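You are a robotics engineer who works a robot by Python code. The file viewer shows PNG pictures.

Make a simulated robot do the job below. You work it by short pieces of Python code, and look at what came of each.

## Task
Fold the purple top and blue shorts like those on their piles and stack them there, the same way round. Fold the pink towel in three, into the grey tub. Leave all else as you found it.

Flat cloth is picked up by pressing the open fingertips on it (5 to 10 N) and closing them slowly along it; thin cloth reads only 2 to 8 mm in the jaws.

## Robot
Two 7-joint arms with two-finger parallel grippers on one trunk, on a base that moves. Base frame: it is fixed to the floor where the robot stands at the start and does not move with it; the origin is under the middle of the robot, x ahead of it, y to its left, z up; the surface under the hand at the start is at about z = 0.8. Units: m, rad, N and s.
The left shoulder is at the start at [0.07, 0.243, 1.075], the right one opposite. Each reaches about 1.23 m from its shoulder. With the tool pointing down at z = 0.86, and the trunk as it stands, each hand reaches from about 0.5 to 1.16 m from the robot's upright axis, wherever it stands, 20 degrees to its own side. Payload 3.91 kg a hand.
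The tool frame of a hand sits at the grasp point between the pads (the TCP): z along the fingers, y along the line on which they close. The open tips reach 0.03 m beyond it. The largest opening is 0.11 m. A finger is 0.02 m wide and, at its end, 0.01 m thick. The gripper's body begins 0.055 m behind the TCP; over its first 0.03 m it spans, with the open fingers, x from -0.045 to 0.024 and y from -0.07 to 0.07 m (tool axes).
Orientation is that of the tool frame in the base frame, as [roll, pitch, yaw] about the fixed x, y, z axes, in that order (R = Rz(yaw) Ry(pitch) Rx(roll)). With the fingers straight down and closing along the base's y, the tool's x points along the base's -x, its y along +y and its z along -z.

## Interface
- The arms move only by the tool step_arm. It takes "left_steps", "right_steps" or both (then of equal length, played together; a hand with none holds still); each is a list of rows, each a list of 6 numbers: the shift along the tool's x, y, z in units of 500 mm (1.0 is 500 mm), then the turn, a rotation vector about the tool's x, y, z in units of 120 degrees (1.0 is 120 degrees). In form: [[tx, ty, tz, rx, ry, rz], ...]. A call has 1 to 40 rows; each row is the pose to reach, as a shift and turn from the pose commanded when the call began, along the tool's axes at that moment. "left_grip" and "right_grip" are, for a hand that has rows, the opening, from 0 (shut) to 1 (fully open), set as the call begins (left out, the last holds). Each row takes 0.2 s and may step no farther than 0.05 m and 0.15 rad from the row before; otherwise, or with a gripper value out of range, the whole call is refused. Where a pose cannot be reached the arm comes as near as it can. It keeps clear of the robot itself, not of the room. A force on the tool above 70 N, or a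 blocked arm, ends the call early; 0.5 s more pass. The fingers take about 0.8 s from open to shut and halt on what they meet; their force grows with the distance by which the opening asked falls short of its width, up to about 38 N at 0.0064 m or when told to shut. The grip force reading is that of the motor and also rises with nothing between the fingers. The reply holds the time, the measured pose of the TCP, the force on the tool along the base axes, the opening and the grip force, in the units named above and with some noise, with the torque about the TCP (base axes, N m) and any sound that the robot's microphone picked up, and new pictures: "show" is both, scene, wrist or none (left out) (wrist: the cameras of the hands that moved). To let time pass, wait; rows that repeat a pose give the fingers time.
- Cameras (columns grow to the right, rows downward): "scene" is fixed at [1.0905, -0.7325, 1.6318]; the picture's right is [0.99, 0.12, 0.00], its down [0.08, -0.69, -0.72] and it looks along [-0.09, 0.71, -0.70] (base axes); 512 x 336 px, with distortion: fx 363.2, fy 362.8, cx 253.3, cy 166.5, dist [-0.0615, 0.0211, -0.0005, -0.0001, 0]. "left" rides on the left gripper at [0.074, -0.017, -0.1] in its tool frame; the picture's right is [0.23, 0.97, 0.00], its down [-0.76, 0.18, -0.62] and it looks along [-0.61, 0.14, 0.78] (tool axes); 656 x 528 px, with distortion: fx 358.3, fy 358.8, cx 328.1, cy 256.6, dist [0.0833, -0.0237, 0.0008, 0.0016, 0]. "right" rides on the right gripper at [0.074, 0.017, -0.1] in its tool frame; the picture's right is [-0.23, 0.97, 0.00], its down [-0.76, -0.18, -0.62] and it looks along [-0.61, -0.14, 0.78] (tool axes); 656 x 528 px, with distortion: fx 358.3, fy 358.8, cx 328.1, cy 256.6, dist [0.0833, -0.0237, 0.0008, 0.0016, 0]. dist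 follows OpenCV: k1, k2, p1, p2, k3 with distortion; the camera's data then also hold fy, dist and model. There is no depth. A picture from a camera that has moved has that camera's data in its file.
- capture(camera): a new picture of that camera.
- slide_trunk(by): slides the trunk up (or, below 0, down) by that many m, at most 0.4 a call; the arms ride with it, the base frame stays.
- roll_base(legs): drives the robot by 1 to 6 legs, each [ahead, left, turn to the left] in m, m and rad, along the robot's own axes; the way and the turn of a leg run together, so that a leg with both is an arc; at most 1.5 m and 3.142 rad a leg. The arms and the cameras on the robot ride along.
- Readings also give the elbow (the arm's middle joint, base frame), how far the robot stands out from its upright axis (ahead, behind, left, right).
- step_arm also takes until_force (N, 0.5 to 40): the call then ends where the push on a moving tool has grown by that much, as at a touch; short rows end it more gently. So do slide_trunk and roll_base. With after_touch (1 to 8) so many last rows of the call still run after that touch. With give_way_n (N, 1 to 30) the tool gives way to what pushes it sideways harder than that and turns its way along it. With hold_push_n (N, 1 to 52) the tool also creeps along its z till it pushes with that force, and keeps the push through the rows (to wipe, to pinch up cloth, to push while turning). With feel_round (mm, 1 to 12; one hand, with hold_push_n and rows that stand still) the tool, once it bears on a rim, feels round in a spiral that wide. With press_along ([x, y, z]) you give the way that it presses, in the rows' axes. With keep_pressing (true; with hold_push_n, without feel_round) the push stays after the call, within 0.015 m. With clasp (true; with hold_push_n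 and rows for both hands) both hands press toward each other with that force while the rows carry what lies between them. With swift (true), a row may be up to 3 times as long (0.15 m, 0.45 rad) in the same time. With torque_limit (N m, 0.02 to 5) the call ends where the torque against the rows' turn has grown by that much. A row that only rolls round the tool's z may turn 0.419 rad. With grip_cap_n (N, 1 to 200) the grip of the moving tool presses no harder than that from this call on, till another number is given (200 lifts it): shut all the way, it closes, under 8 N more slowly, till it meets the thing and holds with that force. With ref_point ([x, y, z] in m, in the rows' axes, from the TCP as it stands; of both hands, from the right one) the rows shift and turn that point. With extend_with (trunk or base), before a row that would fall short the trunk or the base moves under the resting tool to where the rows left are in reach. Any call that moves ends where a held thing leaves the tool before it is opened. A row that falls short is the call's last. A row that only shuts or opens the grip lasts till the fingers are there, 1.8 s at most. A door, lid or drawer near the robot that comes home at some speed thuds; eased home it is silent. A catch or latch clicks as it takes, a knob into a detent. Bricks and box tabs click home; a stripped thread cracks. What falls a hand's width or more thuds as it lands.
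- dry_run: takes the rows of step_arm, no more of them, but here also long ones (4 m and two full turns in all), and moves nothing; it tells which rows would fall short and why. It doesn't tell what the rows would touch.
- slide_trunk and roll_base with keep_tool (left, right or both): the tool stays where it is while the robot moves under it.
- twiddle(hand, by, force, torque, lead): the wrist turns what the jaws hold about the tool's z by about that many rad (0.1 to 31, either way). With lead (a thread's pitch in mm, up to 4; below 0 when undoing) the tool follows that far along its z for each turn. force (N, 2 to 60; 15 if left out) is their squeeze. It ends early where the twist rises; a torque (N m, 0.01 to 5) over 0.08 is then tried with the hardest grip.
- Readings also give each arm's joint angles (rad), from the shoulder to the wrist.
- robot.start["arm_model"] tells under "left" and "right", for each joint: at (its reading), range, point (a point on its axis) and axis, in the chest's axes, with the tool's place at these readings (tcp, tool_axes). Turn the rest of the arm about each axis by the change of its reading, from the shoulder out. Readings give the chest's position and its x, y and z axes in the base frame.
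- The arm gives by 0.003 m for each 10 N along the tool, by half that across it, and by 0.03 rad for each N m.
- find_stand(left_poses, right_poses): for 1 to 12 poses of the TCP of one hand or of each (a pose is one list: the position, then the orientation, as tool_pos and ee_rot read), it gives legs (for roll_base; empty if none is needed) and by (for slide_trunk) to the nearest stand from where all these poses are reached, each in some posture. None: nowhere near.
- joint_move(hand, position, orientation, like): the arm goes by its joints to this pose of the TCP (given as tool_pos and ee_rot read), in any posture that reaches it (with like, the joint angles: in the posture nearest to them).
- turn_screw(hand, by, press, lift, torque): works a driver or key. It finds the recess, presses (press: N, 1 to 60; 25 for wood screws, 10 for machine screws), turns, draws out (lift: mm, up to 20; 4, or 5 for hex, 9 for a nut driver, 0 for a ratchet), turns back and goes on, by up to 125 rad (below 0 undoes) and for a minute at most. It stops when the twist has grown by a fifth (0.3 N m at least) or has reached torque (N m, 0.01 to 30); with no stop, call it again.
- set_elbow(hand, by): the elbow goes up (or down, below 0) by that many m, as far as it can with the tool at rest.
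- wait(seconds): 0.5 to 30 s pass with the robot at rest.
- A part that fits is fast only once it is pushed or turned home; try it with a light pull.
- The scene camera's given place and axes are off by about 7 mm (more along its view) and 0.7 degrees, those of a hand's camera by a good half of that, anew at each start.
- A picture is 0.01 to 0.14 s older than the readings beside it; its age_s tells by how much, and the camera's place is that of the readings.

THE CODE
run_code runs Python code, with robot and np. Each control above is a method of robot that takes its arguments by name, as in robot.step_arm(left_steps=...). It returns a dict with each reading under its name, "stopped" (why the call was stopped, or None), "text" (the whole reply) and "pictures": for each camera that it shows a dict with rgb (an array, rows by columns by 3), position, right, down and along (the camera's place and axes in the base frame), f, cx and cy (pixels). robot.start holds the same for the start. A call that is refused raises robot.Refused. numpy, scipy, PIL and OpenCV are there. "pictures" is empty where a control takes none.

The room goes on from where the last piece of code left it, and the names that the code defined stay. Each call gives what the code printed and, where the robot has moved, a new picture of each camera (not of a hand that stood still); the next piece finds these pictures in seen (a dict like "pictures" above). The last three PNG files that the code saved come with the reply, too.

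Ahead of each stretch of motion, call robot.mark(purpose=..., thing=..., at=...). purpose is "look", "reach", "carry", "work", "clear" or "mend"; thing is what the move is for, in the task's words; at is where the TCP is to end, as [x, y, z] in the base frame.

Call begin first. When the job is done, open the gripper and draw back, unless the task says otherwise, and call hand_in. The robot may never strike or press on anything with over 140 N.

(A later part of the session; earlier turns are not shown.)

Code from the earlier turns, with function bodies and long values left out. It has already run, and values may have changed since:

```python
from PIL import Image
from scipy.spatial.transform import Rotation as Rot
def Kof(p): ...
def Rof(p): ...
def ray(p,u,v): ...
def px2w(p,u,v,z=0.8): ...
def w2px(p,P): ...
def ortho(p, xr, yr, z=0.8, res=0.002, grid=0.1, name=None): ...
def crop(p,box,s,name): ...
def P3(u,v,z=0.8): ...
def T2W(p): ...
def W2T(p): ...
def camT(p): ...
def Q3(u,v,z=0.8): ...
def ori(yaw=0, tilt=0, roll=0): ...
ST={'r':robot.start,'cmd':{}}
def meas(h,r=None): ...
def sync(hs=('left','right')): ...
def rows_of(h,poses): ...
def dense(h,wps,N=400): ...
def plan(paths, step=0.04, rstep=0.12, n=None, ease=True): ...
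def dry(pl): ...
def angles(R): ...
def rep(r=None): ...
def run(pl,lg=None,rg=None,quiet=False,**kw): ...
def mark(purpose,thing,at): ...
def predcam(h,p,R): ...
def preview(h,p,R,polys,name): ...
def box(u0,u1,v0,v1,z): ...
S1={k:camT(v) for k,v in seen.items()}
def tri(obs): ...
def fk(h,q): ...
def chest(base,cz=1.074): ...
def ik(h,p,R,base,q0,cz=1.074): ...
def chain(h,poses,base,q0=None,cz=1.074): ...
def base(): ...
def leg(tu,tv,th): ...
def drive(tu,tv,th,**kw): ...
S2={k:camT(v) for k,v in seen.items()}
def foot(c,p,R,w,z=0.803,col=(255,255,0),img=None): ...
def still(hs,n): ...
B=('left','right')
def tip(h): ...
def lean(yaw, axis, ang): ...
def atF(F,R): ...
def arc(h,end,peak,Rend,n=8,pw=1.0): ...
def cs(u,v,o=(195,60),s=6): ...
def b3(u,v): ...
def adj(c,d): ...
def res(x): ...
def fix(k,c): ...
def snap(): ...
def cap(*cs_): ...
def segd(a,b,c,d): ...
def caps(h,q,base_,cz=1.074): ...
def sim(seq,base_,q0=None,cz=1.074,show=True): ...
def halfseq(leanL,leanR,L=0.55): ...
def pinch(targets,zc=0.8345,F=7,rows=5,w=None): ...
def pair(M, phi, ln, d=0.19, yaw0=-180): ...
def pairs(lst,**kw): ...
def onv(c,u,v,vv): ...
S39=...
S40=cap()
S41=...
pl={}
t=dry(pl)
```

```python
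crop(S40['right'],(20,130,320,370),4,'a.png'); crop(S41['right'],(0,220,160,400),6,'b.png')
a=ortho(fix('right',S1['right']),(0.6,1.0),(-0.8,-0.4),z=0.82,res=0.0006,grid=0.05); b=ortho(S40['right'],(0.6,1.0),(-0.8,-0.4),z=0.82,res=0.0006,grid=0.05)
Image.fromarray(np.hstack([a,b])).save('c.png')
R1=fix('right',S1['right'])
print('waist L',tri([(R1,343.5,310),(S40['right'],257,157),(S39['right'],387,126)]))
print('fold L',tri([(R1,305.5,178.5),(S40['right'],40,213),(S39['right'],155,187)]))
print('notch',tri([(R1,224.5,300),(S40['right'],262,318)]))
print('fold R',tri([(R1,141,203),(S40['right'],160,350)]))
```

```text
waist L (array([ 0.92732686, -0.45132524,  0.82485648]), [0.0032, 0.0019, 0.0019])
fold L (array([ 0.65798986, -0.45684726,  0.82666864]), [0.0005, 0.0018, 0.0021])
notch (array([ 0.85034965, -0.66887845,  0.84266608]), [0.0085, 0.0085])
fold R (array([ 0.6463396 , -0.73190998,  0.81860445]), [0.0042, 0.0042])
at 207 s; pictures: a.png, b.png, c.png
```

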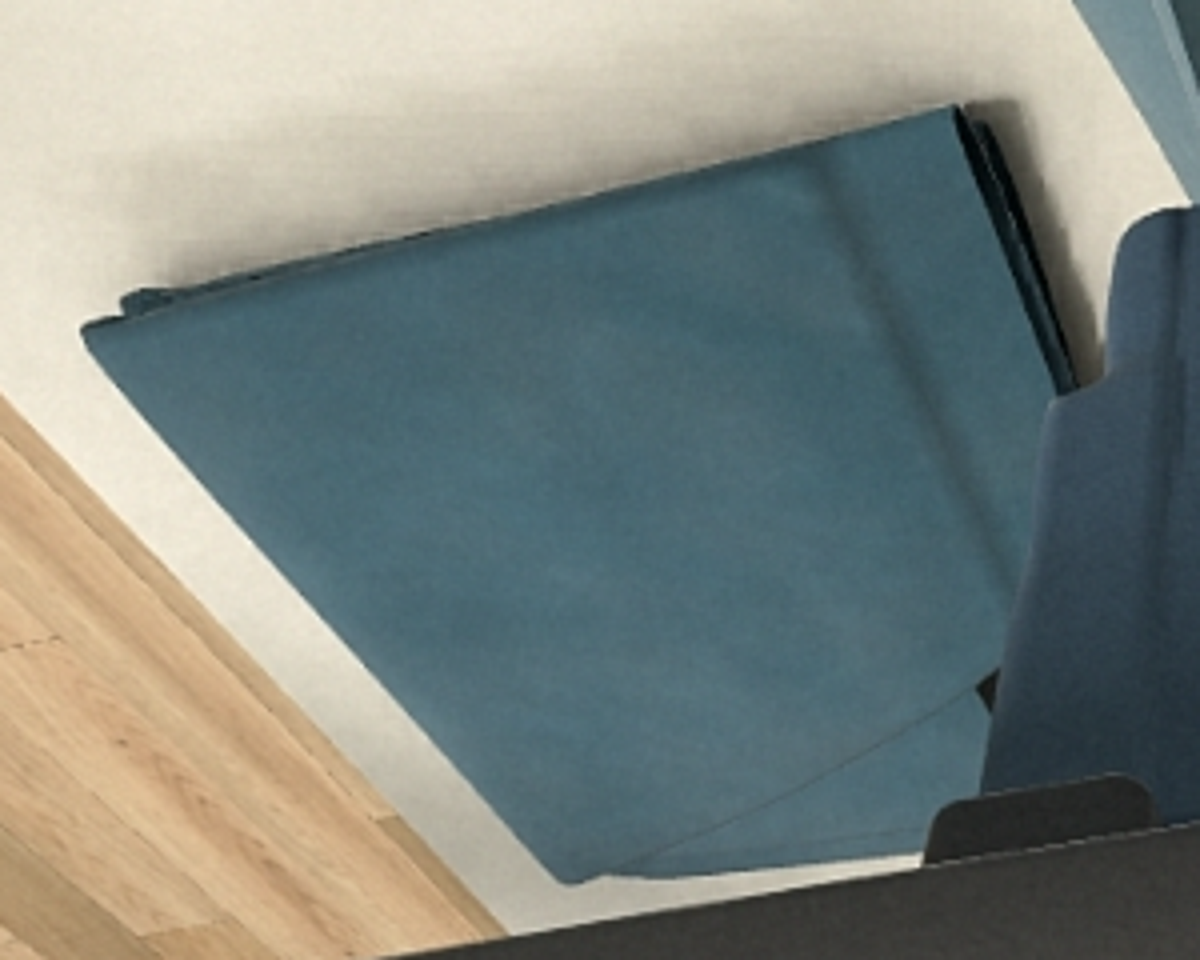

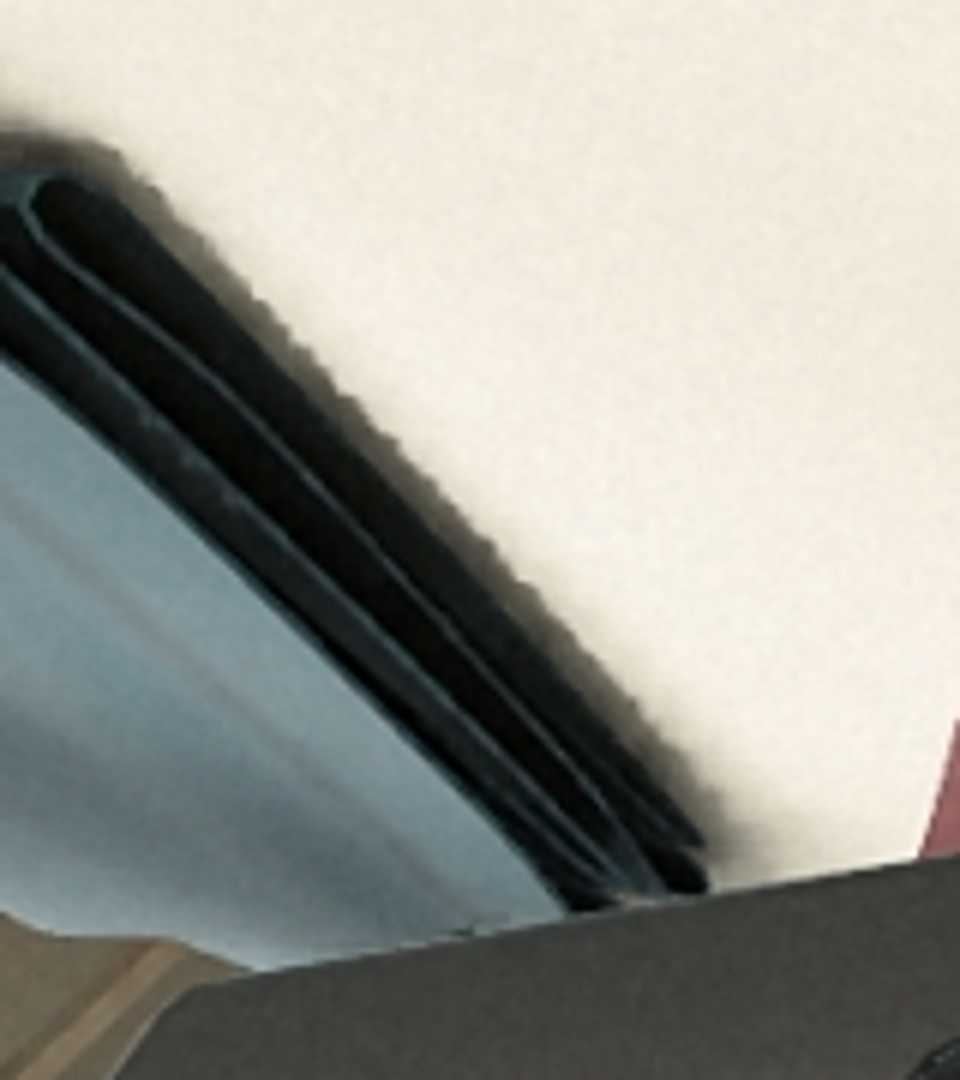

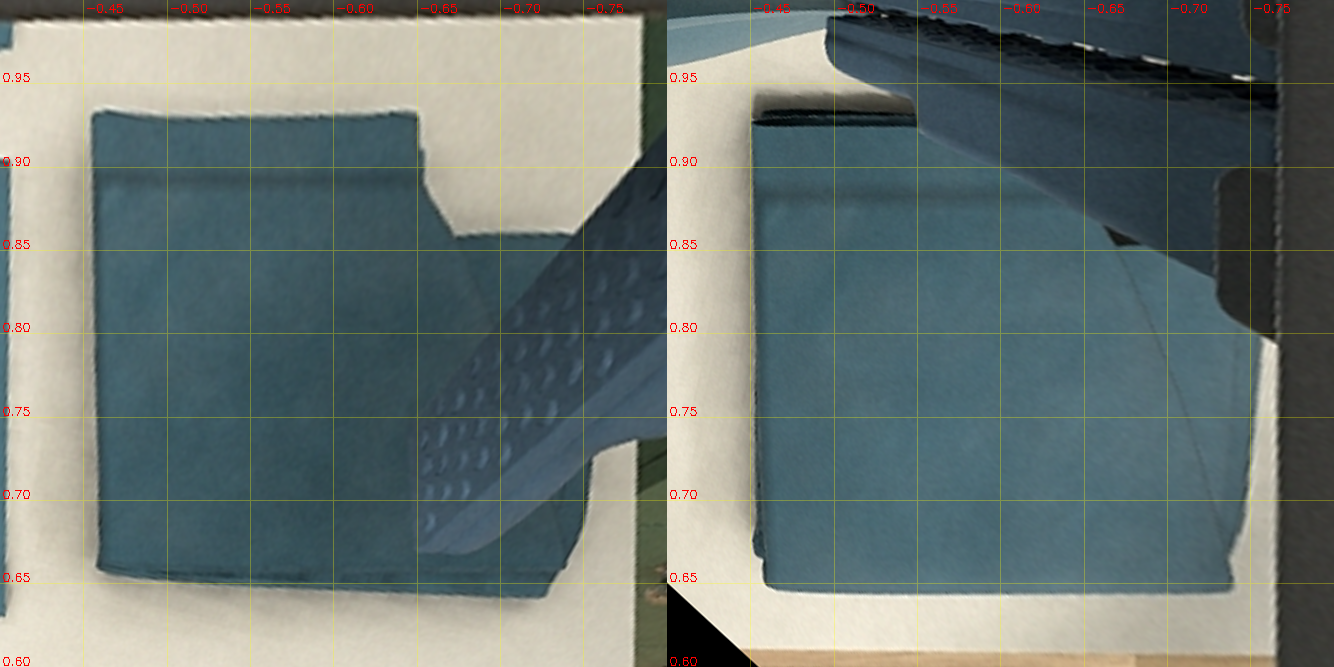

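```python
def pair2(M,phi,ln,d=0.205,yaw0=0):
    # right hand is the far one at phi=0; phi=-90 puts the left hand at +v; ln>0: fingers point to +v at phi=0 (to +u at phi=-90)
    a=np.array([np.cos(np.radians(phi)),np.sin(np.radians(phi)),0]); R=lean(yaw0+phi,a,ln)
    return atF(np.array(M)-a*d/2,R),atF(np.array(M)+a*d/2,R)
sq=[pair2((1.105,-0.203,0.86),-30,0),pair2((1.105,-0.203,0.806),0,0),pair2((1.08,-0.25,1.10),-5,0),pair2((1.0,-0.45,1.10),-50,0),pair2((0.97,-0.594,1.08),-90,10),pair2((0.82,-0.594,0.97),-90,28),pair2((0.685,-0.594,0.845),-90,47),pair2((0.62,-0.594,0.90),-90,35)]
for b in [tuple(base()),(0.25,-0.25,0),(0.22,-0.33,5),(0.2,-0.35,12),(0.17,-0.3,0)]:
    print(b); sim(sq[1:],b)
R2=fix('right',S2['right'])
for z in(0.6,0.7,0.8): print(z,px2w(R1,100,272,z).round(2),px2w(R1,0,290,z).round(2),px2w(R1,197,355,z).round(2))
```

```text
(np.float64(0.27998149566895925), np.float64(-0.1539201159139784), np.float64(-0.48512765089406507))
  err 0.000 0.00 clear 0.042 vmax 0.35 elbL [0.86 0.27 1.11] elbR [ 0.86 -0.56  1.06] qL [ 1.7  0.4 -1.8  1.8  1.6 -1.4  1.4] qR [ 1.5  0.4 -1.6  1.3 -1.6  1.5 -2.3]
  err 0.000 0.00 clear 0.049 vmax 0.32 elbL [0.84 0.24 1.25] elbR [ 0.84 -0.6   1.2 ] qL [ 1.9  0.4 -1.5  1.7  1.9 -1.7  1.3] qR [ 1.8  0.4 -1.5  1.3 -1.4  1.8 -2.2]
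  err 0.000 0.00 clear 0.052 vmax 0.20 elbL [0.87 0.12 1.24] elbR [ 0.68 -0.81  1.18] qL [ 1.9  0.1 -1.5  1.6  1.9 -1.7  0.6] qR [ 1.9  0.9 -1.5  1.6 -1.4  1.8 -1.6]
  err 0.000 0.00 clear 0.052 vmax 0.16 elbL [0.86 0.   1.24] elbR [ 0.51 -0.91  1.13] qL [ 1.9 -0.1 -1.5  1.4  1.7 -1.6 -0.1] qR [ 1.9  1.3 -1.5  1.8 -1.5  1.7 -1. ]
  err 0.000 0.00 clear 0.052 vmax 0.16 elbL [ 0.86 -0.02  1.24] elbR [ 0.29 -0.94  1.06] qL [ 1.9 -0.1 -1.6  1.8  1.4 -1.6  0.4] qR [ 1.8  1.7 -1.6  2.3 -1.7  1.4 -1. ]
  err 0.039 0.07 clear 0.085 vmax 0.16 elbL [ 0.83 -0.15  1.19] elbR [ 0.06 -0.84  0.99] qL [ 1.8 -0.4 -1.8  2.   1.1 -1.8  0.9] qR [ 1.8  2.2 -1.9  2.5 -2.   0.8 -1.3]
  err 0.054 0.11 clear 0.044 vmax 0.16 elbL [ 0.83 -0.14  1.19] elbR [ 0.04 -0.83  0.98] qL [ 1.8 -0.4 -1.6  2.1  1.3 -1.8  0.8] qR [ 1.9  2.3 -1.7  2.5 -1.6  1.2 -1.4]
(0.25, -0.25, 0)
  err 0.000 0.00 clear 0.039 vmax 0.33 elbL [0.8  0.25 1.11] elbR [ 0.86 -0.56  1.05] qL [ 1.7  0.6 -1.8  1.8  1.6 -1.4  1.2] qR [ 1.5  0.2 -1.6  1.1 -1.6  1.5 -2.3]
  err 0.000 0.00 clear 0.050 vmax 0.29 elbL [0.78 0.21 1.25] elbR [ 0.84 -0.6   1.2 ] qL [ 1.9  0.5 -1.6  1.7  1.9 -1.7  1.1] qR [ 1.8  0.3 -1.5  1.1 -1.4  1.8 -2.2]
  err 0.000 0.00 clear 0.052 vmax 0.19 elbL [0.82 0.11 1.24] elbR [ 0.71 -0.85  1.19] qL [ 1.9  0.3 -1.5  1.7  1.9 -1.7  0.5] qR [ 1.9  0.8 -1.5  1.6 -1.4  1.8 -1.5]
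  err 0.000 0.00 clear 0.052 vmax 0.08 elbL [ 0.84 -0.    1.24] elbR [ 0.55 -0.98  1.15] qL [ 1.9  0.1 -1.5  1.5  1.7 -1.6 -0.1] qR [ 1.9  1.2 -1.5  1.9 -1.5  1.7 -0.9]
  err 0.000 0.00 clear 0.052 vmax 0.07 elbL [ 0.84 -0.01  1.23] elbR [ 0.36 -1.03  1.08] qL [ 1.9  0.1 -1.6  2.   1.4 -1.6  0.4] qR [ 1.8  1.6 -1.6  2.4 -1.8  1.4 -0.7]
  err 0.085 0.15 clear 0.089 vmax 0.07 elbL [ 0.83 -0.15  1.18] elbR [ 0.14 -1.    1.04] qL [ 1.8 -0.2 -1.8  2.2  1.  -1.8  0.9] qR [ 1.7  2.  -1.9  2.5 -2.1  0.7 -0.9]
  err 0.101 0.21 clear 0.044 vmax 0.07 elbL [ 0.83 -0.14  1.18] elbR [ 0.12 -0.99  1.01] qL [ 1.8 -0.2 -1.6  2.3  1.3 -1.8  0.8] qR [ 1.9  2.  -1.7  2.5 -1.6  1.2 -1.2]
(0.22, -0.33, 5)
  err 0.000 0.00 clear 0.037 vmax 0.29 elbL [0.73 0.21 1.11] elbR [ 0.85 -0.55  1.05] qL [ 1.7  0.5 -1.8  1.7  1.6 -1.4  1.1] qR [ 1.5  0.1 -1.6  0.9 -1.6  1.5 -2.3]
  err 0.000 0.00 clear 0.051 vmax 0.26 elbL [0.71 0.18 1.25] elbR [ 0.84 -0.6   1.2 ] qL [ 1.9  0.5 -1.6  1.6  1.9 -1.7  1. ] qR [ 1.8  0.2 -1.5  1.  -1.4  1.8 -2.2]
  err 0.000 0.00 clear 0.052 vmax 0.17 elbL [0.75 0.09 1.24] elbR [ 0.74 -0.88  1.19] qL [ 1.9  0.3 -1.5  1.6  1.9 -1.7  0.4] qR [ 1.9  0.8 -1.5  1.6 -1.4  1.8 -1.4]
  err 0.000 0.00 clear 0.052 vmax 0.06 elbL [ 0.78 -0.02  1.24] elbR [ 0.59 -1.03  1.15] qL [ 1.9  0.1 -1.5  1.5  1.7 -1.6 -0.3] qR [ 1.9  1.2 -1.5  1.9 -1.5  1.7 -0.8]
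  err 0.000 0.00 clear 0.052 vmax 0.08 elbL [0.78 0.   1.22] elbR [ 0.42 -1.1   1.09] qL [ 1.8  0.1 -1.6  2.   1.3 -1.6  0.2] qR [ 1.8  1.5 -1.6  2.4 -1.8  1.4 -0.6]
  err 0.118 0.20 clear 0.109 vmax -0.01 elbL [ 0.8  -0.11  1.16] elbR [ 0.25 -1.1   1.06] qL [ 1.8 -0.1 -1.9  2.3  0.9 -1.8  0.7] qR [ 1.6  1.8 -1.9  2.5 -2.2  0.8 -0.7]
  err 0.133 0.28 clear 0.068 vmax -0.01 elbL [ 0.8  -0.11  1.17] elbR [ 0.24 -1.1   1.03] qL [ 1.7 -0.1 -1.6  2.4  1.2 -1.8  0.7] qR [ 1.9  1.9 -1.8  2.5 -1.6  1.3 -0.9]
(0.2, -0.35, 12)
  err 0.000 0.00 clear 0.041 vmax 0.25 elbL [0.69 0.17 1.12] elbR [ 0.86 -0.56  1.05] qL [ 1.7  0.4 -1.8  1.6  1.7 -1.4  0.9] qR [ 1.5  0.3 -1.6  0.9 -1.6  1.5 -2.3]
  err 0.000 0.00 clear 0.052 vmax 0.23 elbL [0.67 0.15 1.26] elbR [ 0.84 -0.61  1.2 ] qL [ 1.9  0.3 -1.6  1.5  1.9 -1.7  0.9] qR [ 1.8  0.3 -1.5  1.  -1.5  1.8 -2.2]
  err 0.000 0.00 clear 0.052 vmax 0.15 elbL [0.7  0.07 1.25] elbR [ 0.75 -0.89  1.18] qL [ 1.9  0.2 -1.5  1.5  1.9 -1.7  0.3] qR [ 1.9  0.9 -1.5  1.6 -1.4  1.8 -1.3]
  err 0.000 0.00 clear 0.052 vmax 0.04 elbL [ 0.73 -0.04  1.25] elbR [ 0.6  -1.03  1.14] qL [ 1.9 -0.  -1.5  1.4  1.7 -1.6 -0.4] qR [ 1.9  1.3 -1.5  1.9 -1.5  1.8 -0.7]
  err 0.000 0.00 clear 0.052 vmax 0.09 elbL [0.73 0.01 1.22] elbR [ 0.44 -1.1   1.08] qL [ 1.8  0.1 -1.6  2.   1.3 -1.5  0.1] qR [ 1.8  1.6 -1.6  2.4 -1.8  1.5 -0.5]
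  err 0.126 0.22 clear 0.105 vmax 0.00 elbL [ 0.75 -0.08  1.16] elbR [ 0.25 -1.11  1.04] qL [ 1.8 -0.1 -1.8  2.3  0.9 -1.7  0.7] qR [ 1.7  2.  -1.9  2.5 -2.2  0.8 -0.7]
  err 0.140 0.29 clear 0.063 vmax 0.01 elbL [ 0.75 -0.07  1.17] elbR [ 0.25 -1.11  1.  ] qL [ 1.8 -0.1 -1.6  2.3  1.2 -1.7  0.6] qR [ 1.9  2.  -1.7  2.5 -1.6  1.4 -0.9]
(0.17, -0.3, 0)
  err 0.000 0.00 clear -0.005 vmax 0.28 elbL [0.72 0.2  1.11] elbR [ 0.77 -0.45  1.05] qL [ 1.7  0.6 -1.8  1.6  1.7 -1.4  1. ] qR [ 1.5 -0.1 -1.6  0.5 -1.6  1.5 -2.5]
  err 0.000 0.00 clear 0.015 vmax 0.25 elbL [0.7  0.17 1.25] elbR [ 0.77 -0.51  1.21] qL [ 1.9  0.5 -1.6  1.5  1.9 -1.7  1. ] qR [ 1.8  0.  -1.5  0.6 -1.5  1.8 -2.4]
  err 0.000 0.00 clear 0.052 vmax 0.16 elbL [0.74 0.08 1.24] elbR [ 0.68 -0.83  1.2 ] qL [ 1.9  0.3 -1.6  1.5  1.9 -1.7  0.4] qR [ 1.8  0.6 -1.5  1.3 -1.4  1.8 -1.5]
  err 0.000 0.00 clear 0.052 vmax 0.05 elbL [ 0.75 -0.03  1.24] elbR [ 0.54 -0.98  1.16] qL [ 1.9  0.1 -1.6  1.4  1.7 -1.6 -0.3] qR [ 1.9  1.  -1.5  1.7 -1.5  1.7 -0.9]
  err 0.000 0.00 clear 0.052 vmax 0.08 elbL [0.76 0.   1.22] elbR [ 0.38 -1.06  1.1 ] qL [ 1.8  0.2 -1.7  1.9  1.3 -1.5  0.2] qR [ 1.8  1.4 -1.6  2.3 -1.8  1.4 -0.6]
  err 0.063 0.10 clear 0.088 vmax 0.02 elbL [ 0.77 -0.09  1.17] elbR [ 0.23 -1.08  1.06] qL [ 1.8  0.  -1.9  2.2  0.9 -1.7  0.7] qR [ 1.6  1.7 -1.8  2.5 -2.4  0.9 -0.5]
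  err 0.082 0.17 clear 0.106 vmax 0.02 elbL [ 0.77 -0.09  1.17] elbR [ 0.21 -1.08  1.06] qL [ 1.8  0.  -1.7  2.3  1.2 -1.8  0.7] qR [ 1.8  1.7 -1.7  2.5 -1.8  1.2 -0.8]
0.6 [ 0.87 -1.07  0.6 ] [ 0.86 -1.35  0.6 ] [ 1.2  -0.96  0.6 ]
0.7 [ 0.81 -0.98  0.7 ] [ 0.81 -1.22  0.7 ] [ 1.11 -0.88  0.7 ]
0.8 [ 0.76 -0.88  0.8 ] [ 0.76 -1.09  0.8 ] [ 1.01 -0.8   0.8 ]
at 207 s; pictures: none, as the robot has not moved
```

```python
for b in [(0.16,-0.12,-25),(0.12,-0.15,-20),(0.08,-0.3,-12)]:
    print(b); sim(sq[3:],b)
hv=pair2((1.106,-0.203,0.875),0,0,d=0.2)
pl=plan({'left':[((1.09,-0.05,0.93),ori(-45,0,-5)),hv[0]],'right':[((1.26,-0.29,0.93),ori(-45)),hv[1]]},rstep=0.145); t=dry(pl); print(len(pl['left']),t)
if 'fall short' not in t:
    mark('reach','blue shorts',(1.006,-0.203,0.837))
    r=run(pl,lg=0.55,rg=0.55)
    S43=cap()
    a=foot(S43['left'],*hv[0],0.06,z=0.809); b=foot(S43['right'],*hv[1],0.06,z=0.809)
    Image.fromarray(np.vstack([a[0:330],b[0:330]])).resize((984,990),Image.BICUBIC).save('a.png')
```

```text
(0.16, -0.12, -25)
  err 0.000 0.00 clear 0.052 vmax 0.20 elbL [0.83 0.12 1.28] elbR [ 0.59 -0.61  1.2 ] qL [ 2.   0.6 -1.8  1.6  2.  -1.6  0.5] qR [ 1.8  0.1 -1.5  0.8 -1.5  1.8 -2. ]
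  err 0.000 0.00 clear 0.052 vmax 0.15 elbL [ 0.82 -0.    1.27] elbR [ 0.45 -0.78  1.17] qL [ 2.   0.3 -1.8  1.4  1.8 -1.6 -0.1] qR [ 1.8  0.5 -1.5  1.2 -1.5  1.6 -1.3]
  err 0.000 0.00 clear 0.052 vmax 0.15 elbL [ 0.82 -0.01  1.27] elbR [ 0.26 -0.89  1.09] qL [ 2.   0.3 -1.9  1.8  1.4 -1.5  0.4] qR [ 1.6  0.9 -1.4  1.9 -1.7  1.3 -1.1]
  err 0.000 0.00 clear 0.052 vmax 0.15 elbL [ 0.8  -0.15  1.23] elbR [ 0.07 -0.91  1.04] qL [ 1.9  0.1 -2.   2.1  1.1 -1.7  0.9] qR [ 1.3  1.3 -1.5  2.2 -2.2  0.8 -0.8]
  err 0.000 0.00 clear 0.052 vmax 0.15 elbL [ 0.8  -0.13  1.25] elbR [ 0.04 -0.9   1.06] qL [ 1.9  0.1 -1.8  2.1  1.3 -1.7  0.8] qR [ 1.5  1.4 -1.4  2.3 -1.9  1.1 -1. ]
(0.12, -0.15, -20)
  err 0.000 0.00 clear 0.052 vmax 0.18 elbL [0.77 0.1  1.28] elbR [ 0.59 -0.61  1.2 ] qL [ 2.   0.5 -1.8  1.5  1.9 -1.6  0.4] qR [ 1.8  0.1 -1.5  0.7 -1.5  1.8 -2. ]
  err 0.000 0.00 clear 0.052 vmax 0.13 elbL [ 0.77 -0.02  1.27] elbR [ 0.46 -0.8   1.17] qL [ 2.   0.3 -1.8  1.3  1.8 -1.6 -0.3] qR [ 1.8  0.6 -1.5  1.2 -1.5  1.6 -1.3]
  err 0.000 0.00 clear 0.052 vmax 0.13 elbL [ 0.77 -0.    1.26] elbR [ 0.27 -0.92  1.09] qL [ 2.   0.3 -1.8  1.8  1.4 -1.5  0.3] qR [ 1.6  1.  -1.5  1.8 -1.8  1.3 -1. ]
  err 0.000 0.00 clear 0.052 vmax 0.13 elbL [ 0.76 -0.11  1.22] elbR [ 0.09 -0.94  1.04] qL [ 1.9  0.1 -2.   2.   1.1 -1.6  0.8] qR [ 1.4  1.3 -1.5  2.2 -2.3  0.8 -0.7]
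  err 0.000 0.00 clear 0.052 vmax 0.13 elbL [ 0.76 -0.1   1.24] elbR [ 0.06 -0.94  1.07] qL [ 1.9  0.1 -1.8  2.1  1.3 -1.6  0.7] qR [ 1.5  1.4 -1.5  2.3 -1.9  1.1 -0.9]
(0.08, -0.3, -12)
  err 0.000 0.00 clear 0.052 vmax 0.14 elbL [0.69 0.06 1.27] elbR [ 0.61 -0.69  1.2 ] qL [ 2.   0.5 -1.7  1.4  1.9 -1.7  0.2] qR [ 1.8  0.1 -1.5  0.7 -1.5  1.8 -1.9]
  err 0.000 0.00 clear 0.052 vmax 0.03 elbL [ 0.71 -0.05  1.26] elbR [ 0.49 -0.91  1.18] qL [ 1.9  0.3 -1.7  1.3  1.8 -1.6 -0.4] qR [ 1.8  0.6 -1.5  1.3 -1.5  1.7 -1.1]
  err 0.000 0.00 clear 0.052 vmax 0.08 elbL [0.71 0.   1.24] elbR [ 0.35 -1.03  1.1 ] qL [ 1.9  0.4 -1.8  1.9  1.4 -1.4  0.1] qR [ 1.6  0.9 -1.5  2.  -1.8  1.4 -0.7]
  err 0.000 0.00 clear 0.052 vmax 0.00 elbL [ 0.73 -0.08  1.18] elbR [ 0.21 -1.08  1.03] qL [ 1.8  0.3 -2.   2.2  0.9 -1.7  0.6] qR [ 1.4  1.2 -1.5  2.4 -2.5  1.1 -0.4]
  err 0.000 0.00 clear 0.052 vmax 0.01 elbL [ 0.72 -0.07  1.21] elbR [ 0.18 -1.09  1.06] qL [ 1.8  0.3 -1.8  2.3  1.2 -1.7  0.6] qR [ 1.5  1.3 -1.5  2.5 -2.1  1.3 -0.5]
14 every row is in reach
t 211.5 stopped None base [ 0.28  -0.154] -0.5 out [0.98, 0.27, 0.51, 0.5] chest z 1.0732
  left [ 1.0057 -0.2032  0.905 ] [ 0.1 -0.2 -0. ] F [-0.1 -0.   0.6] w 0.0609 gf 0.1 elb [0.85 0.27 1.2 ] q [ 1.84  0.41 -1.85  1.8   1.78 -1.35  1.34]
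  right [ 1.2051 -0.203   0.905 ] [-0.1  0.2 -0.2] F [ 0.5  0.3 -0.2] w 0.0605 gf 0.1 elb [ 0.86 -0.57  1.09] q [ 1.6   0.39 -1.56  1.32 -1.56  1.59 -2.22]
  * left joints allow a turn about the tool's z of [4.363, -1.745]
  * right joints allow a turn about the tool's z of [5.236, -0.698]
at 212 s; pictures: scene, right, left, a.png
```

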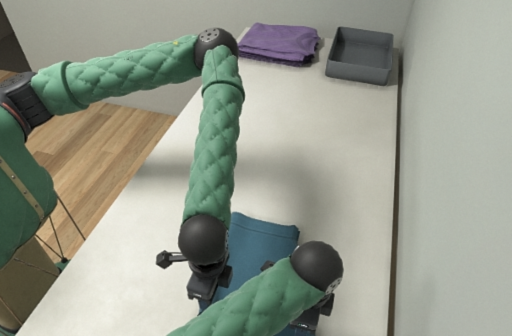

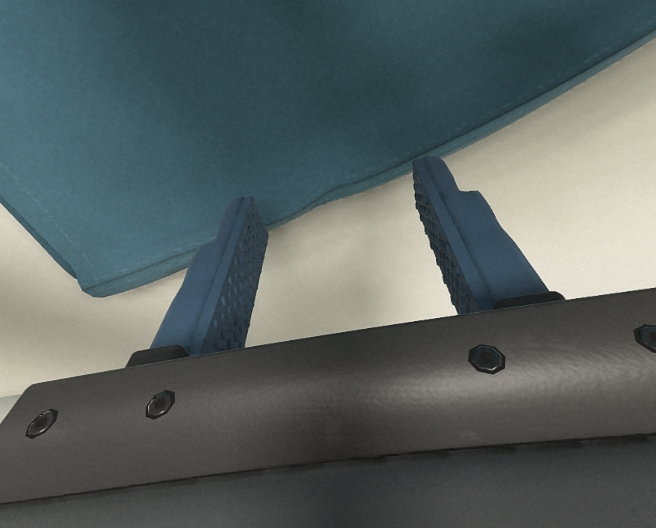

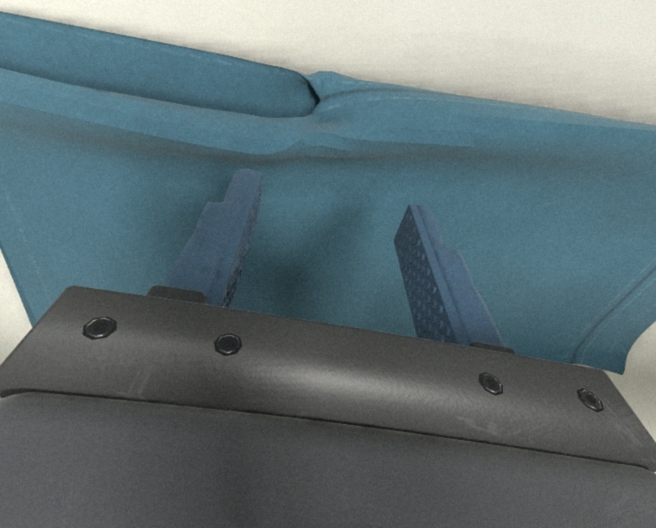

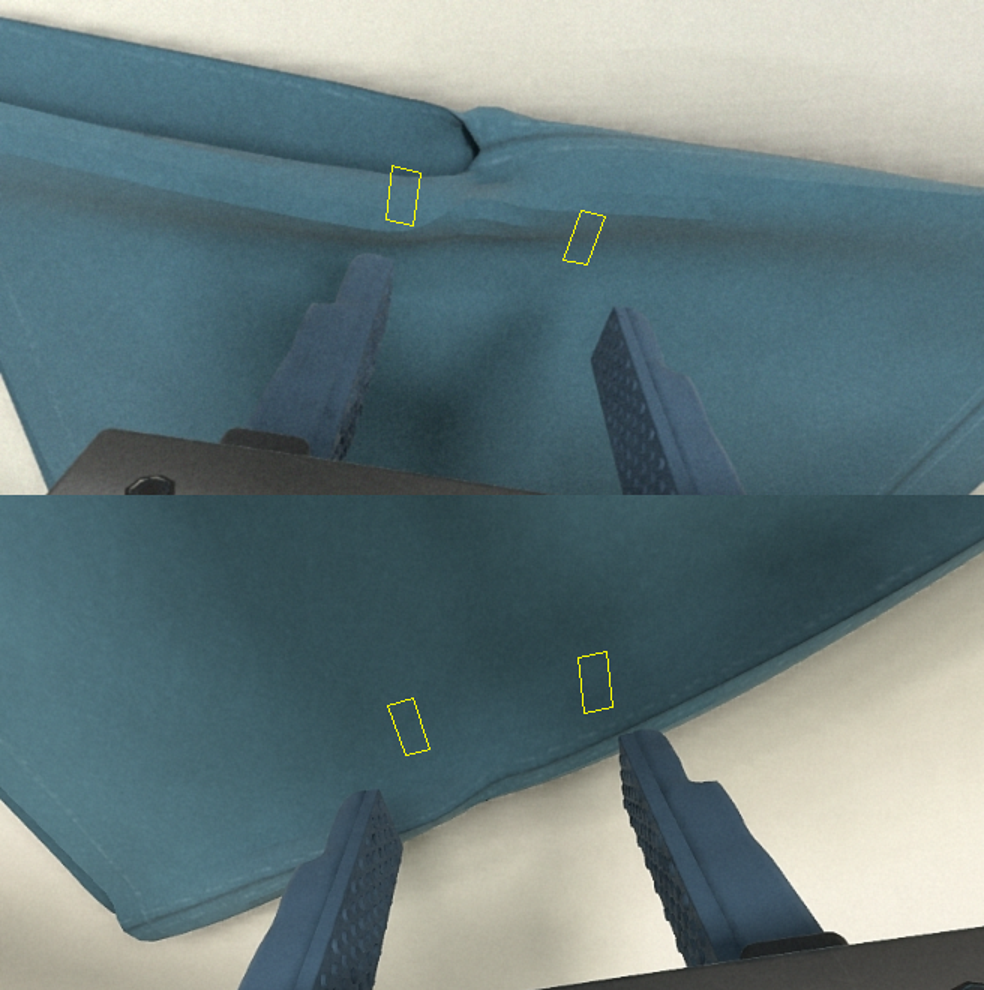

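```python
import inspect
rep()
S44=cap('scene','left','right')
from PIL import Image
for k in ('scene','left','right'):
    Image.fromarray(S44[k]['rgb']).save(f'/tmp/s44_{k}.png')
```

```text
t 211.5 stopped None base [ 0.28  -0.154] -0.5 out [0.98, 0.27, 0.51, 0.5] chest z 1.0732
  left [ 1.0057 -0.2032  0.905 ] [ 0.1 -0.2 -0. ] F [-0.1 -0.   0.6] w 0.0609 gf 0.1 elb [0.85 0.27 1.2 ] q [ 1.84  0.41 -1.85  1.8   1.78 -1.35  1.34]
  right [ 1.2051 -0.203   0.905 ] [-0.1  0.2 -0.2] F [ 0.5  0.3 -0.2] w 0.0605 gf 0.1 elb [ 0.86 -0.57  1.09] q [ 1.6   0.39 -1.56  1.32 -1.56  1.59 -2.22]
  * left joints allow a turn about the tool's z of [4.363, -1.745]
  * right joints allow a turn about the tool's z of [5.236, -0.698]
at 212 s; pictures: s44_scene.png, s44_left.png, s44_right.png
```

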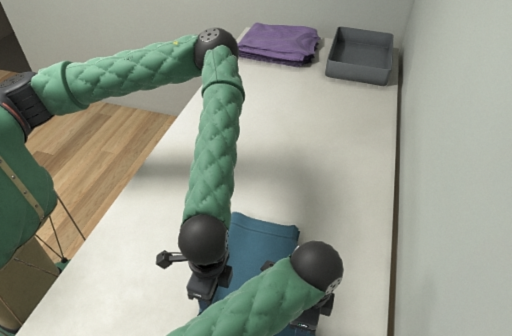

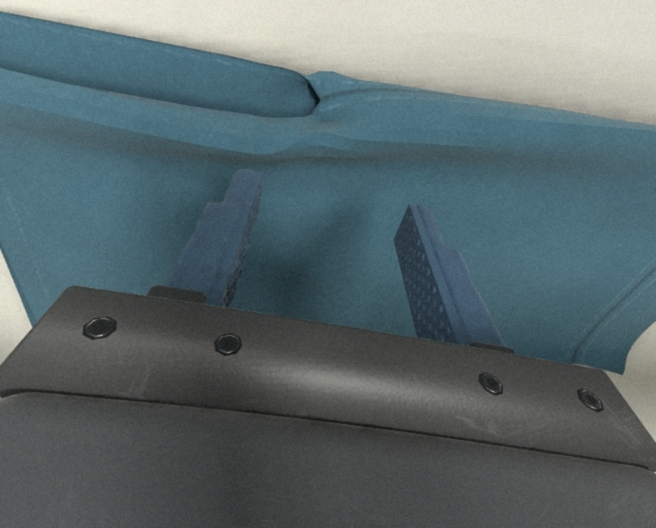

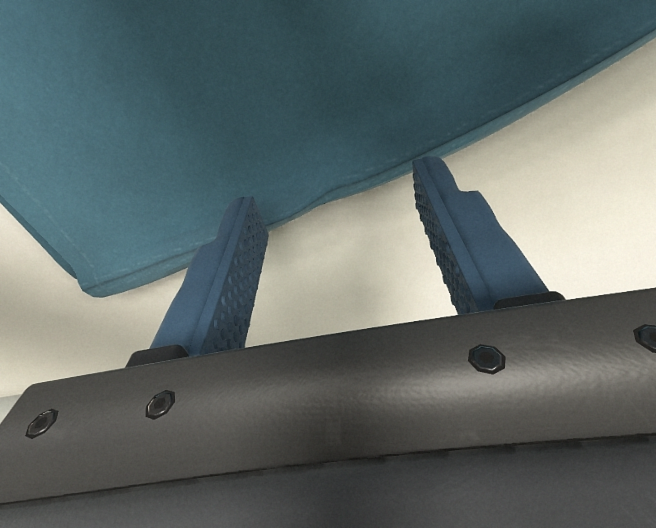

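```python
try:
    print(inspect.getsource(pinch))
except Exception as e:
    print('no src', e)
import cv2
imL=foot(S44['left'],np.array([1.025,-0.203,0.838]),ori(0),0.06,z=0.808)
imR=foot(S44['right'],np.array([1.208,-0.203,0.838]),ori(0),0.06,z=0.808)
print(type(imL))
def sv(im,name):
    (im if isinstance(im,Image.Image) else Image.fromarray(im)).save('/tmp/'+name+'.png')
sv(imL,'fl'); sv(imR,'fr')
ortho(S44['left'],(0.88,1.2),(-0.45,0.1),z=0.808,res=0.0007,grid=0.05,name='/tmp/ol.png')
```

```text
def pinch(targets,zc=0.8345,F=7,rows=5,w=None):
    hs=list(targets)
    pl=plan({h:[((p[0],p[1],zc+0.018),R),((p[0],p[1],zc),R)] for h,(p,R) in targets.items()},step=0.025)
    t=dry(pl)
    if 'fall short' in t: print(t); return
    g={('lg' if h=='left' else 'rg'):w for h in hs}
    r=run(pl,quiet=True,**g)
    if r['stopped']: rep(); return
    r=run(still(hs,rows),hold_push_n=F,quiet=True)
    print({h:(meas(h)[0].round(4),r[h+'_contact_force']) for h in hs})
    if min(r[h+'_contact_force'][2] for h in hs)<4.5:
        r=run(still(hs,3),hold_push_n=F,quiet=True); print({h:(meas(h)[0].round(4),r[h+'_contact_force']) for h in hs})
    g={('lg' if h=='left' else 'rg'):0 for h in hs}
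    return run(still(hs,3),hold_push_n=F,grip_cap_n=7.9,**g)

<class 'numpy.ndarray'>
at 212 s; pictures: fl.png, fr.png, ol.png
```

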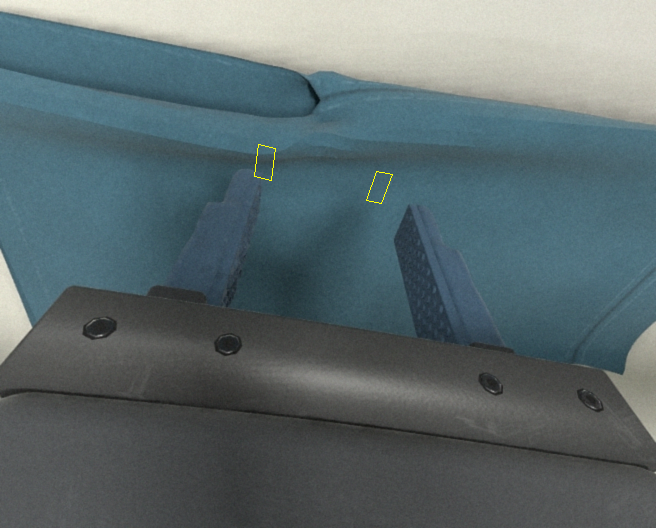

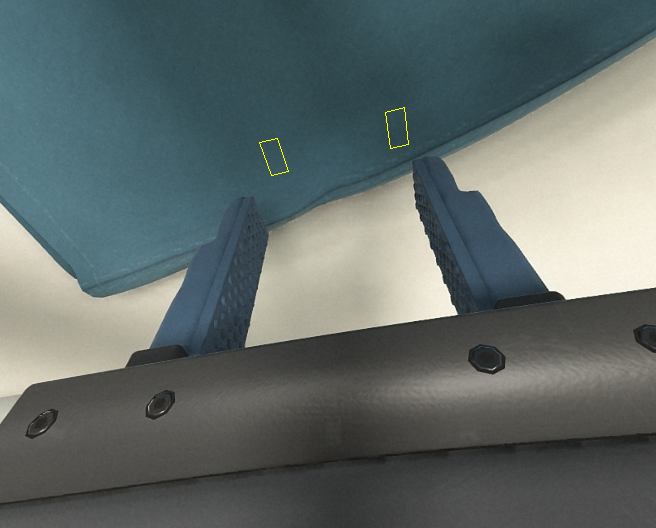

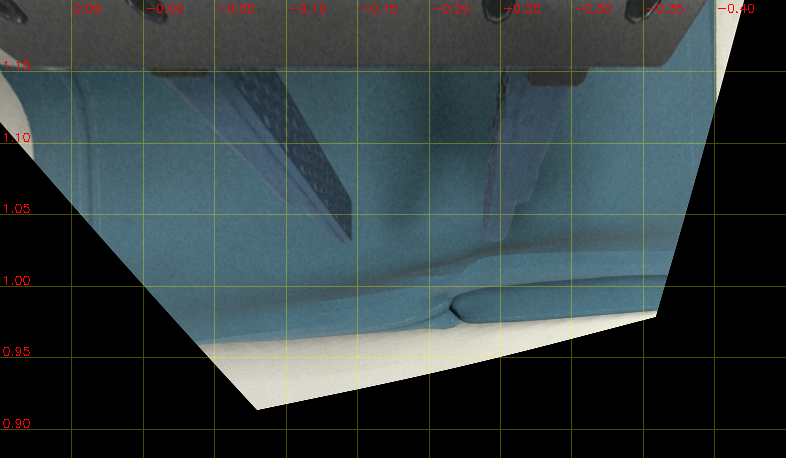

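```python
mark('reach','blue shorts',(1.025,-0.203,0.835))
r=pinch({'left':((1.025,-0.203),ori(0)),'right':((1.211,-0.203),ori(0))},zc=0.839,F=8)
```

```text
{'left': (array([ 1.0245, -0.2033,  0.8344]), [-1.0, -0.3, 8.9]), 'right': (array([ 1.2107, -0.2027,  0.8343]), [1.3, -0.3, 7.6])}
t 218.9 stopped None base [ 0.28  -0.154] -0.5 out [0.99, 0.27, 0.5, 0.49] chest z 1.0731
  left [ 1.0246 -0.2032  0.8345] [-0.   0.4  0. ] F [-0.1  0.4  7.9] w 0.0146 gf 5.3 elb [0.86 0.26 1.16] q [ 1.76  0.39 -1.89  1.75  1.69 -1.3   1.33]
  right [ 1.2107 -0.2023  0.8345] [-0.   0.2 -0.1] F [-0.3  0.4  8.1] w 0.0127 gf 5.7 elb [ 0.86 -0.57  1.06] q [ 1.54  0.38 -1.59  1.29 -1.6   1.52 -2.24]
  * left_mean force [1.14, 0.06, 7.88]
  * right_mean force [-0.33, 0.63, 8.13]
  * left joints allow a turn about the tool's z of [4.189, -1.745]
  * right joints allow a turn about the tool's z of [5.236, -0.698]
at 219 s; pictures: scene, right, left
```

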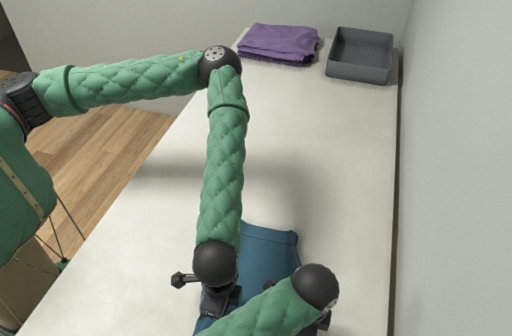

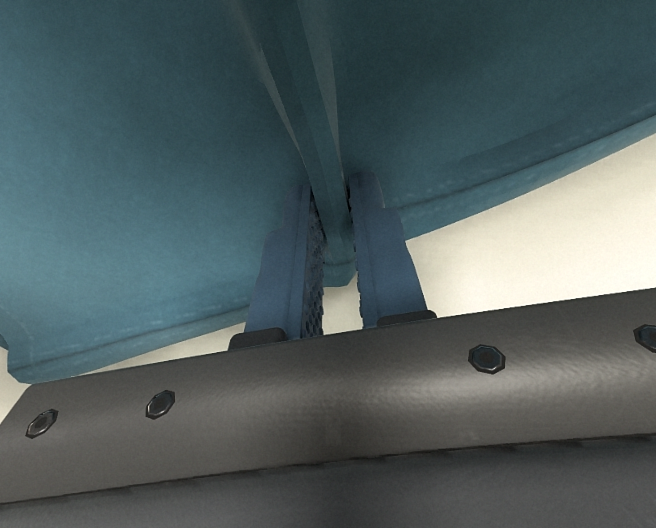

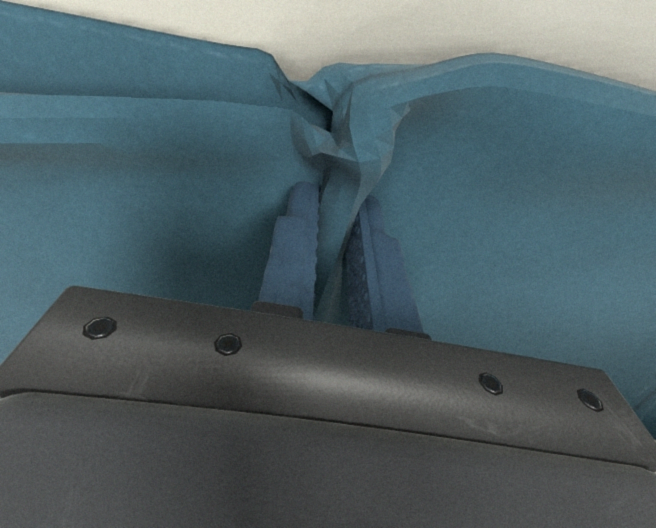

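```python
mark('work','blue shorts',(1.025,-0.203,1.13))
pl=plan({'left':[((1.025,-0.203,0.836),ori(0)),((1.025,-0.203,0.93),ori(0))],'right':[((1.211,-0.203,0.836),ori(0)),((1.211,-0.203,0.93),ori(0))]},step=0.02)
print(dry(pl))
r=run(pl,lg=0,rg=0,grip_cap_n=200)
```

```text
every row is in reach
t 220.8 stopped None base [ 0.28  -0.154] -0.5 out [0.99, 0.27, 0.5, 0.5] chest z 1.0738
  left [ 1.0253 -0.2024  0.9262] [ 0.1 -0.4 -0. ] F [ 0.2  0.1 -0.6] w 0.0108 gf 35.2 elb [0.85 0.26 1.2 ] q [ 1.84  0.41 -1.82  1.75  1.79 -1.4   1.3 ]
  right [ 1.2109 -0.2035  0.9266] [ 0.1 -0.1 -0. ] F [ 0.2  0.1 -0.5] w 0.0098 gf 37.0 elb [ 0.86 -0.57  1.1 ] q [ 1.62  0.38 -1.55  1.29 -1.55  1.62 -2.24]
  * left joints allow a turn about the tool's z of [4.189, -1.745]
  * right joints allow a turn about the tool's z of [5.236, -0.698]
at 221 s; pictures: scene, right, left
```

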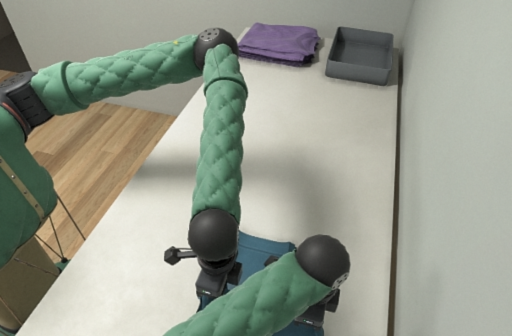

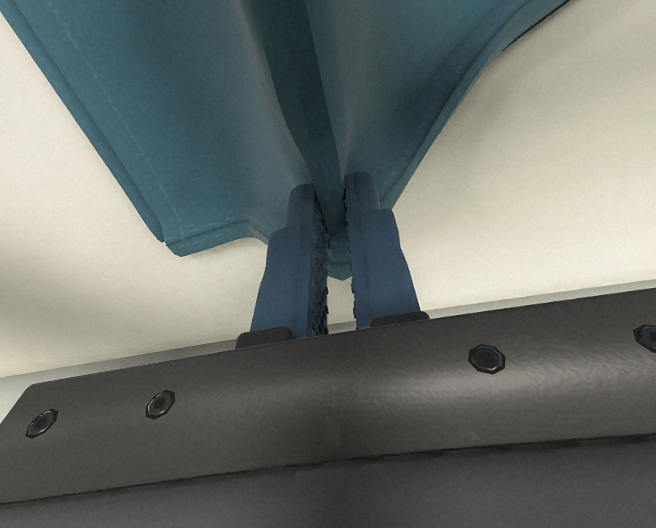

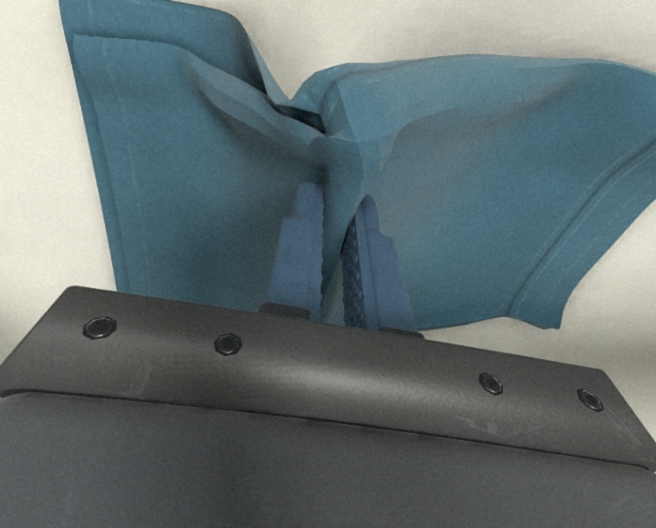

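```python
pl=plan({'left':[((1.025,-0.203,1.15),ori(0))],'right':[((1.211,-0.203,1.15),ori(0))]},step=0.03)
t=dry(pl); print(t)
if 'fall short' not in t:
    r=run(pl)
```

```text
every row is in reach
t 223.5 stopped None base [ 0.28  -0.154] -0.5 out [1.0, 0.27, 0.49, 0.47] chest z 1.0736
  left [ 1.0273 -0.203   1.1461] [-0.  -0.4 -0.1] F [ 0.1  0.3 -0.7] w 0.0108 gf 34.9 elb [0.81 0.25 1.3 ] q [ 2.04  0.39 -1.68  1.62  2.   -1.62  1.23]
  right [ 1.2122 -0.2034  1.147 ] [ 0.1 -0.1 -0. ] F [ 0.1  0.3 -0.9] w 0.0098 gf 37.0 elb [ 0.85 -0.54  1.21] q [ 1.82  0.32 -1.45  1.14 -1.44  1.84 -2.3 ]
  * left joints allow a turn about the tool's z of [4.189, -2.269]
  * right joints allow a turn about the tool's z of [5.411, -0.524]
at 224 s; pictures: scene, right, left
```

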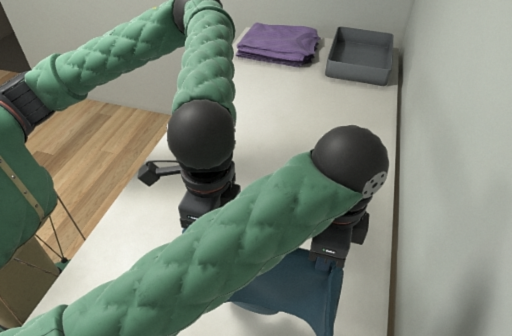

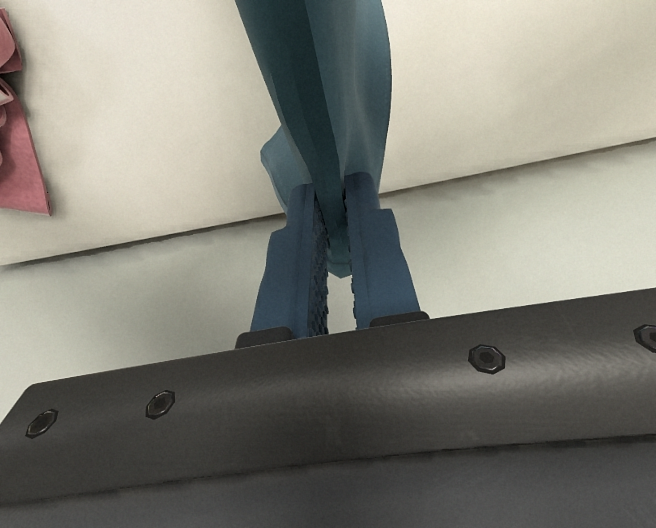

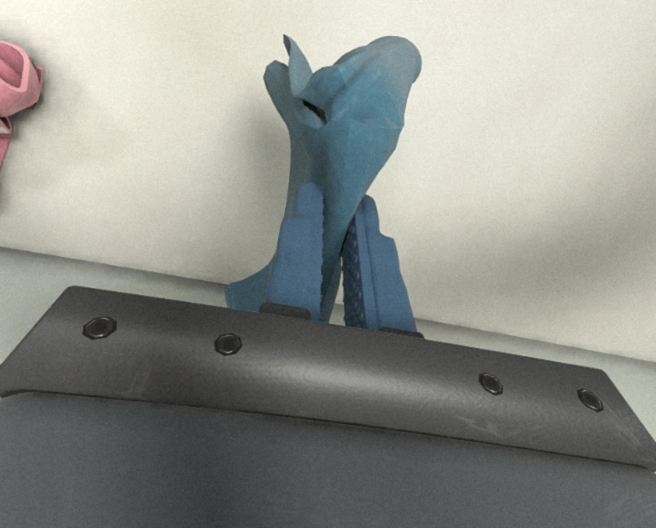

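```python
b0=base(); print(b0)
bn=(0.15,-0.14,-24)
def moved(p,b0,bn):
    a=np.radians(bn[2]-b0[2]); R=np.array([[np.cos(a),-np.sin(a)],[np.sin(a),np.cos(a)]])
    return np.r_[R@(np.array(p[:2])-np.array(b0[:2]))+np.array(bn[:2]),p[2]]
try:
    b0t=(b0[0][0],b0[0][1],b0[1])
except Exception: b0t=tuple(b0)
print(b0t)
M0=moved((1.118,-0.203,1.12),b0t,bn); print(M0)
d=0.186; V=-0.609
seq=[pair2(M0,bn[2],0,d),pair2((0.93,-0.56,1.12),-45,0,d),pair2((0.96,-0.6,1.11),-70,4,d),pair2((0.97,V,1.09),-90,10,d),pair2((0.9,V,1.03),-90,20,d),pair2((0.82,V,0.97),-90,28,d),pair2((0.75,V,0.9),-90,38,d),pair2((0.685,V,0.845),-90,47,d),pair2((0.62,V,0.89),-90,47,d)]
_=sim(seq,bn)
```

```text
[ 0.2799815  -0.15392012 -0.48512765]
(np.float64(0.27998149566895925), np.float64(-0.1539201159139784), np.float64(-0.48512765089406507))
[ 0.89884431 -0.51936269  1.12      ]
  err 0.000 0.00 clear 0.021 vmax 0.13 elbL [0.8  0.02 1.3 ] elbR [ 0.53 -0.72  1.2 ] qL [ 2.   0.4 -1.7  1.6  2.  -1.6  1.2] qR [ 1.8  0.3 -1.5  1.1 -1.4  1.8 -2.3]
  err 0.000 0.00 clear 0.033 vmax 0.13 elbL [ 0.81 -0.    1.28] elbR [ 0.52 -0.72  1.21] qL [ 2.   0.4 -1.7  1.5  1.9 -1.7  0.7] qR [ 1.8  0.3 -1.5  1.  -1.5  1.8 -2.1]
  err 0.000 0.00 clear 0.033 vmax 0.13 elbL [ 0.81 -0.03  1.27] elbR [ 0.5  -0.75  1.2 ] qL [ 1.9  0.3 -1.7  1.3  1.8 -1.7  0.2] qR [ 1.8  0.4 -1.5  1.  -1.5  1.8 -1.7]
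  err 0.000 0.00 clear 0.033 vmax 0.13 elbL [ 0.82 -0.03  1.26] elbR [ 0.46 -0.8   1.18] qL [ 1.9  0.3 -1.7  1.3  1.7 -1.6 -0.2] qR [ 1.8  0.5 -1.5  1.2 -1.5  1.7 -1.3]
  err 0.000 0.00 clear 0.033 vmax 0.13 elbL [ 0.82 -0.02  1.25] elbR [ 0.36 -0.87  1.13] qL [ 1.9  0.3 -1.7  1.6  1.6 -1.5  0.1] qR [ 1.7  0.7 -1.5  1.6 -1.6  1.5 -1.2]
  err 0.000 0.00 clear 0.033 vmax 0.13 elbL [ 0.82 -0.03  1.25] elbR [ 0.27 -0.91  1.09] qL [ 1.9  0.3 -1.8  1.8  1.4 -1.5  0.3] qR [ 1.6  0.9 -1.5  1.9 -1.7  1.3 -1. ]
  err 0.000 0.00 clear 0.033 vmax 0.13 elbL [ 0.81 -0.08  1.23] elbR [ 0.17 -0.93  1.06] qL [ 1.9  0.2 -1.9  2.   1.2 -1.6  0.6] qR [ 1.5  1.1 -1.5  2.1 -2.   1.  -0.9]
  err 0.000 0.00 clear 0.033 vmax 0.13 elbL [ 0.79 -0.15  1.21] elbR [ 0.08 -0.93  1.04] qL [ 1.9  0.1 -2.   2.   1.1 -1.7  0.8] qR [ 1.4  1.3 -1.5  2.2 -2.2  0.8 -0.8]
  err 0.000 0.00 clear 0.033 vmax 0.13 elbL [ 0.77 -0.18  1.24] elbR [ 0.01 -0.92  1.06] qL [ 1.9  0.  -1.9  2.1  1.2 -1.8  0.9] qR [ 1.4  1.4 -1.5  2.4 -2.1  0.9 -0.8]
at 224 s; pictures: none, as the robot has not moved
```

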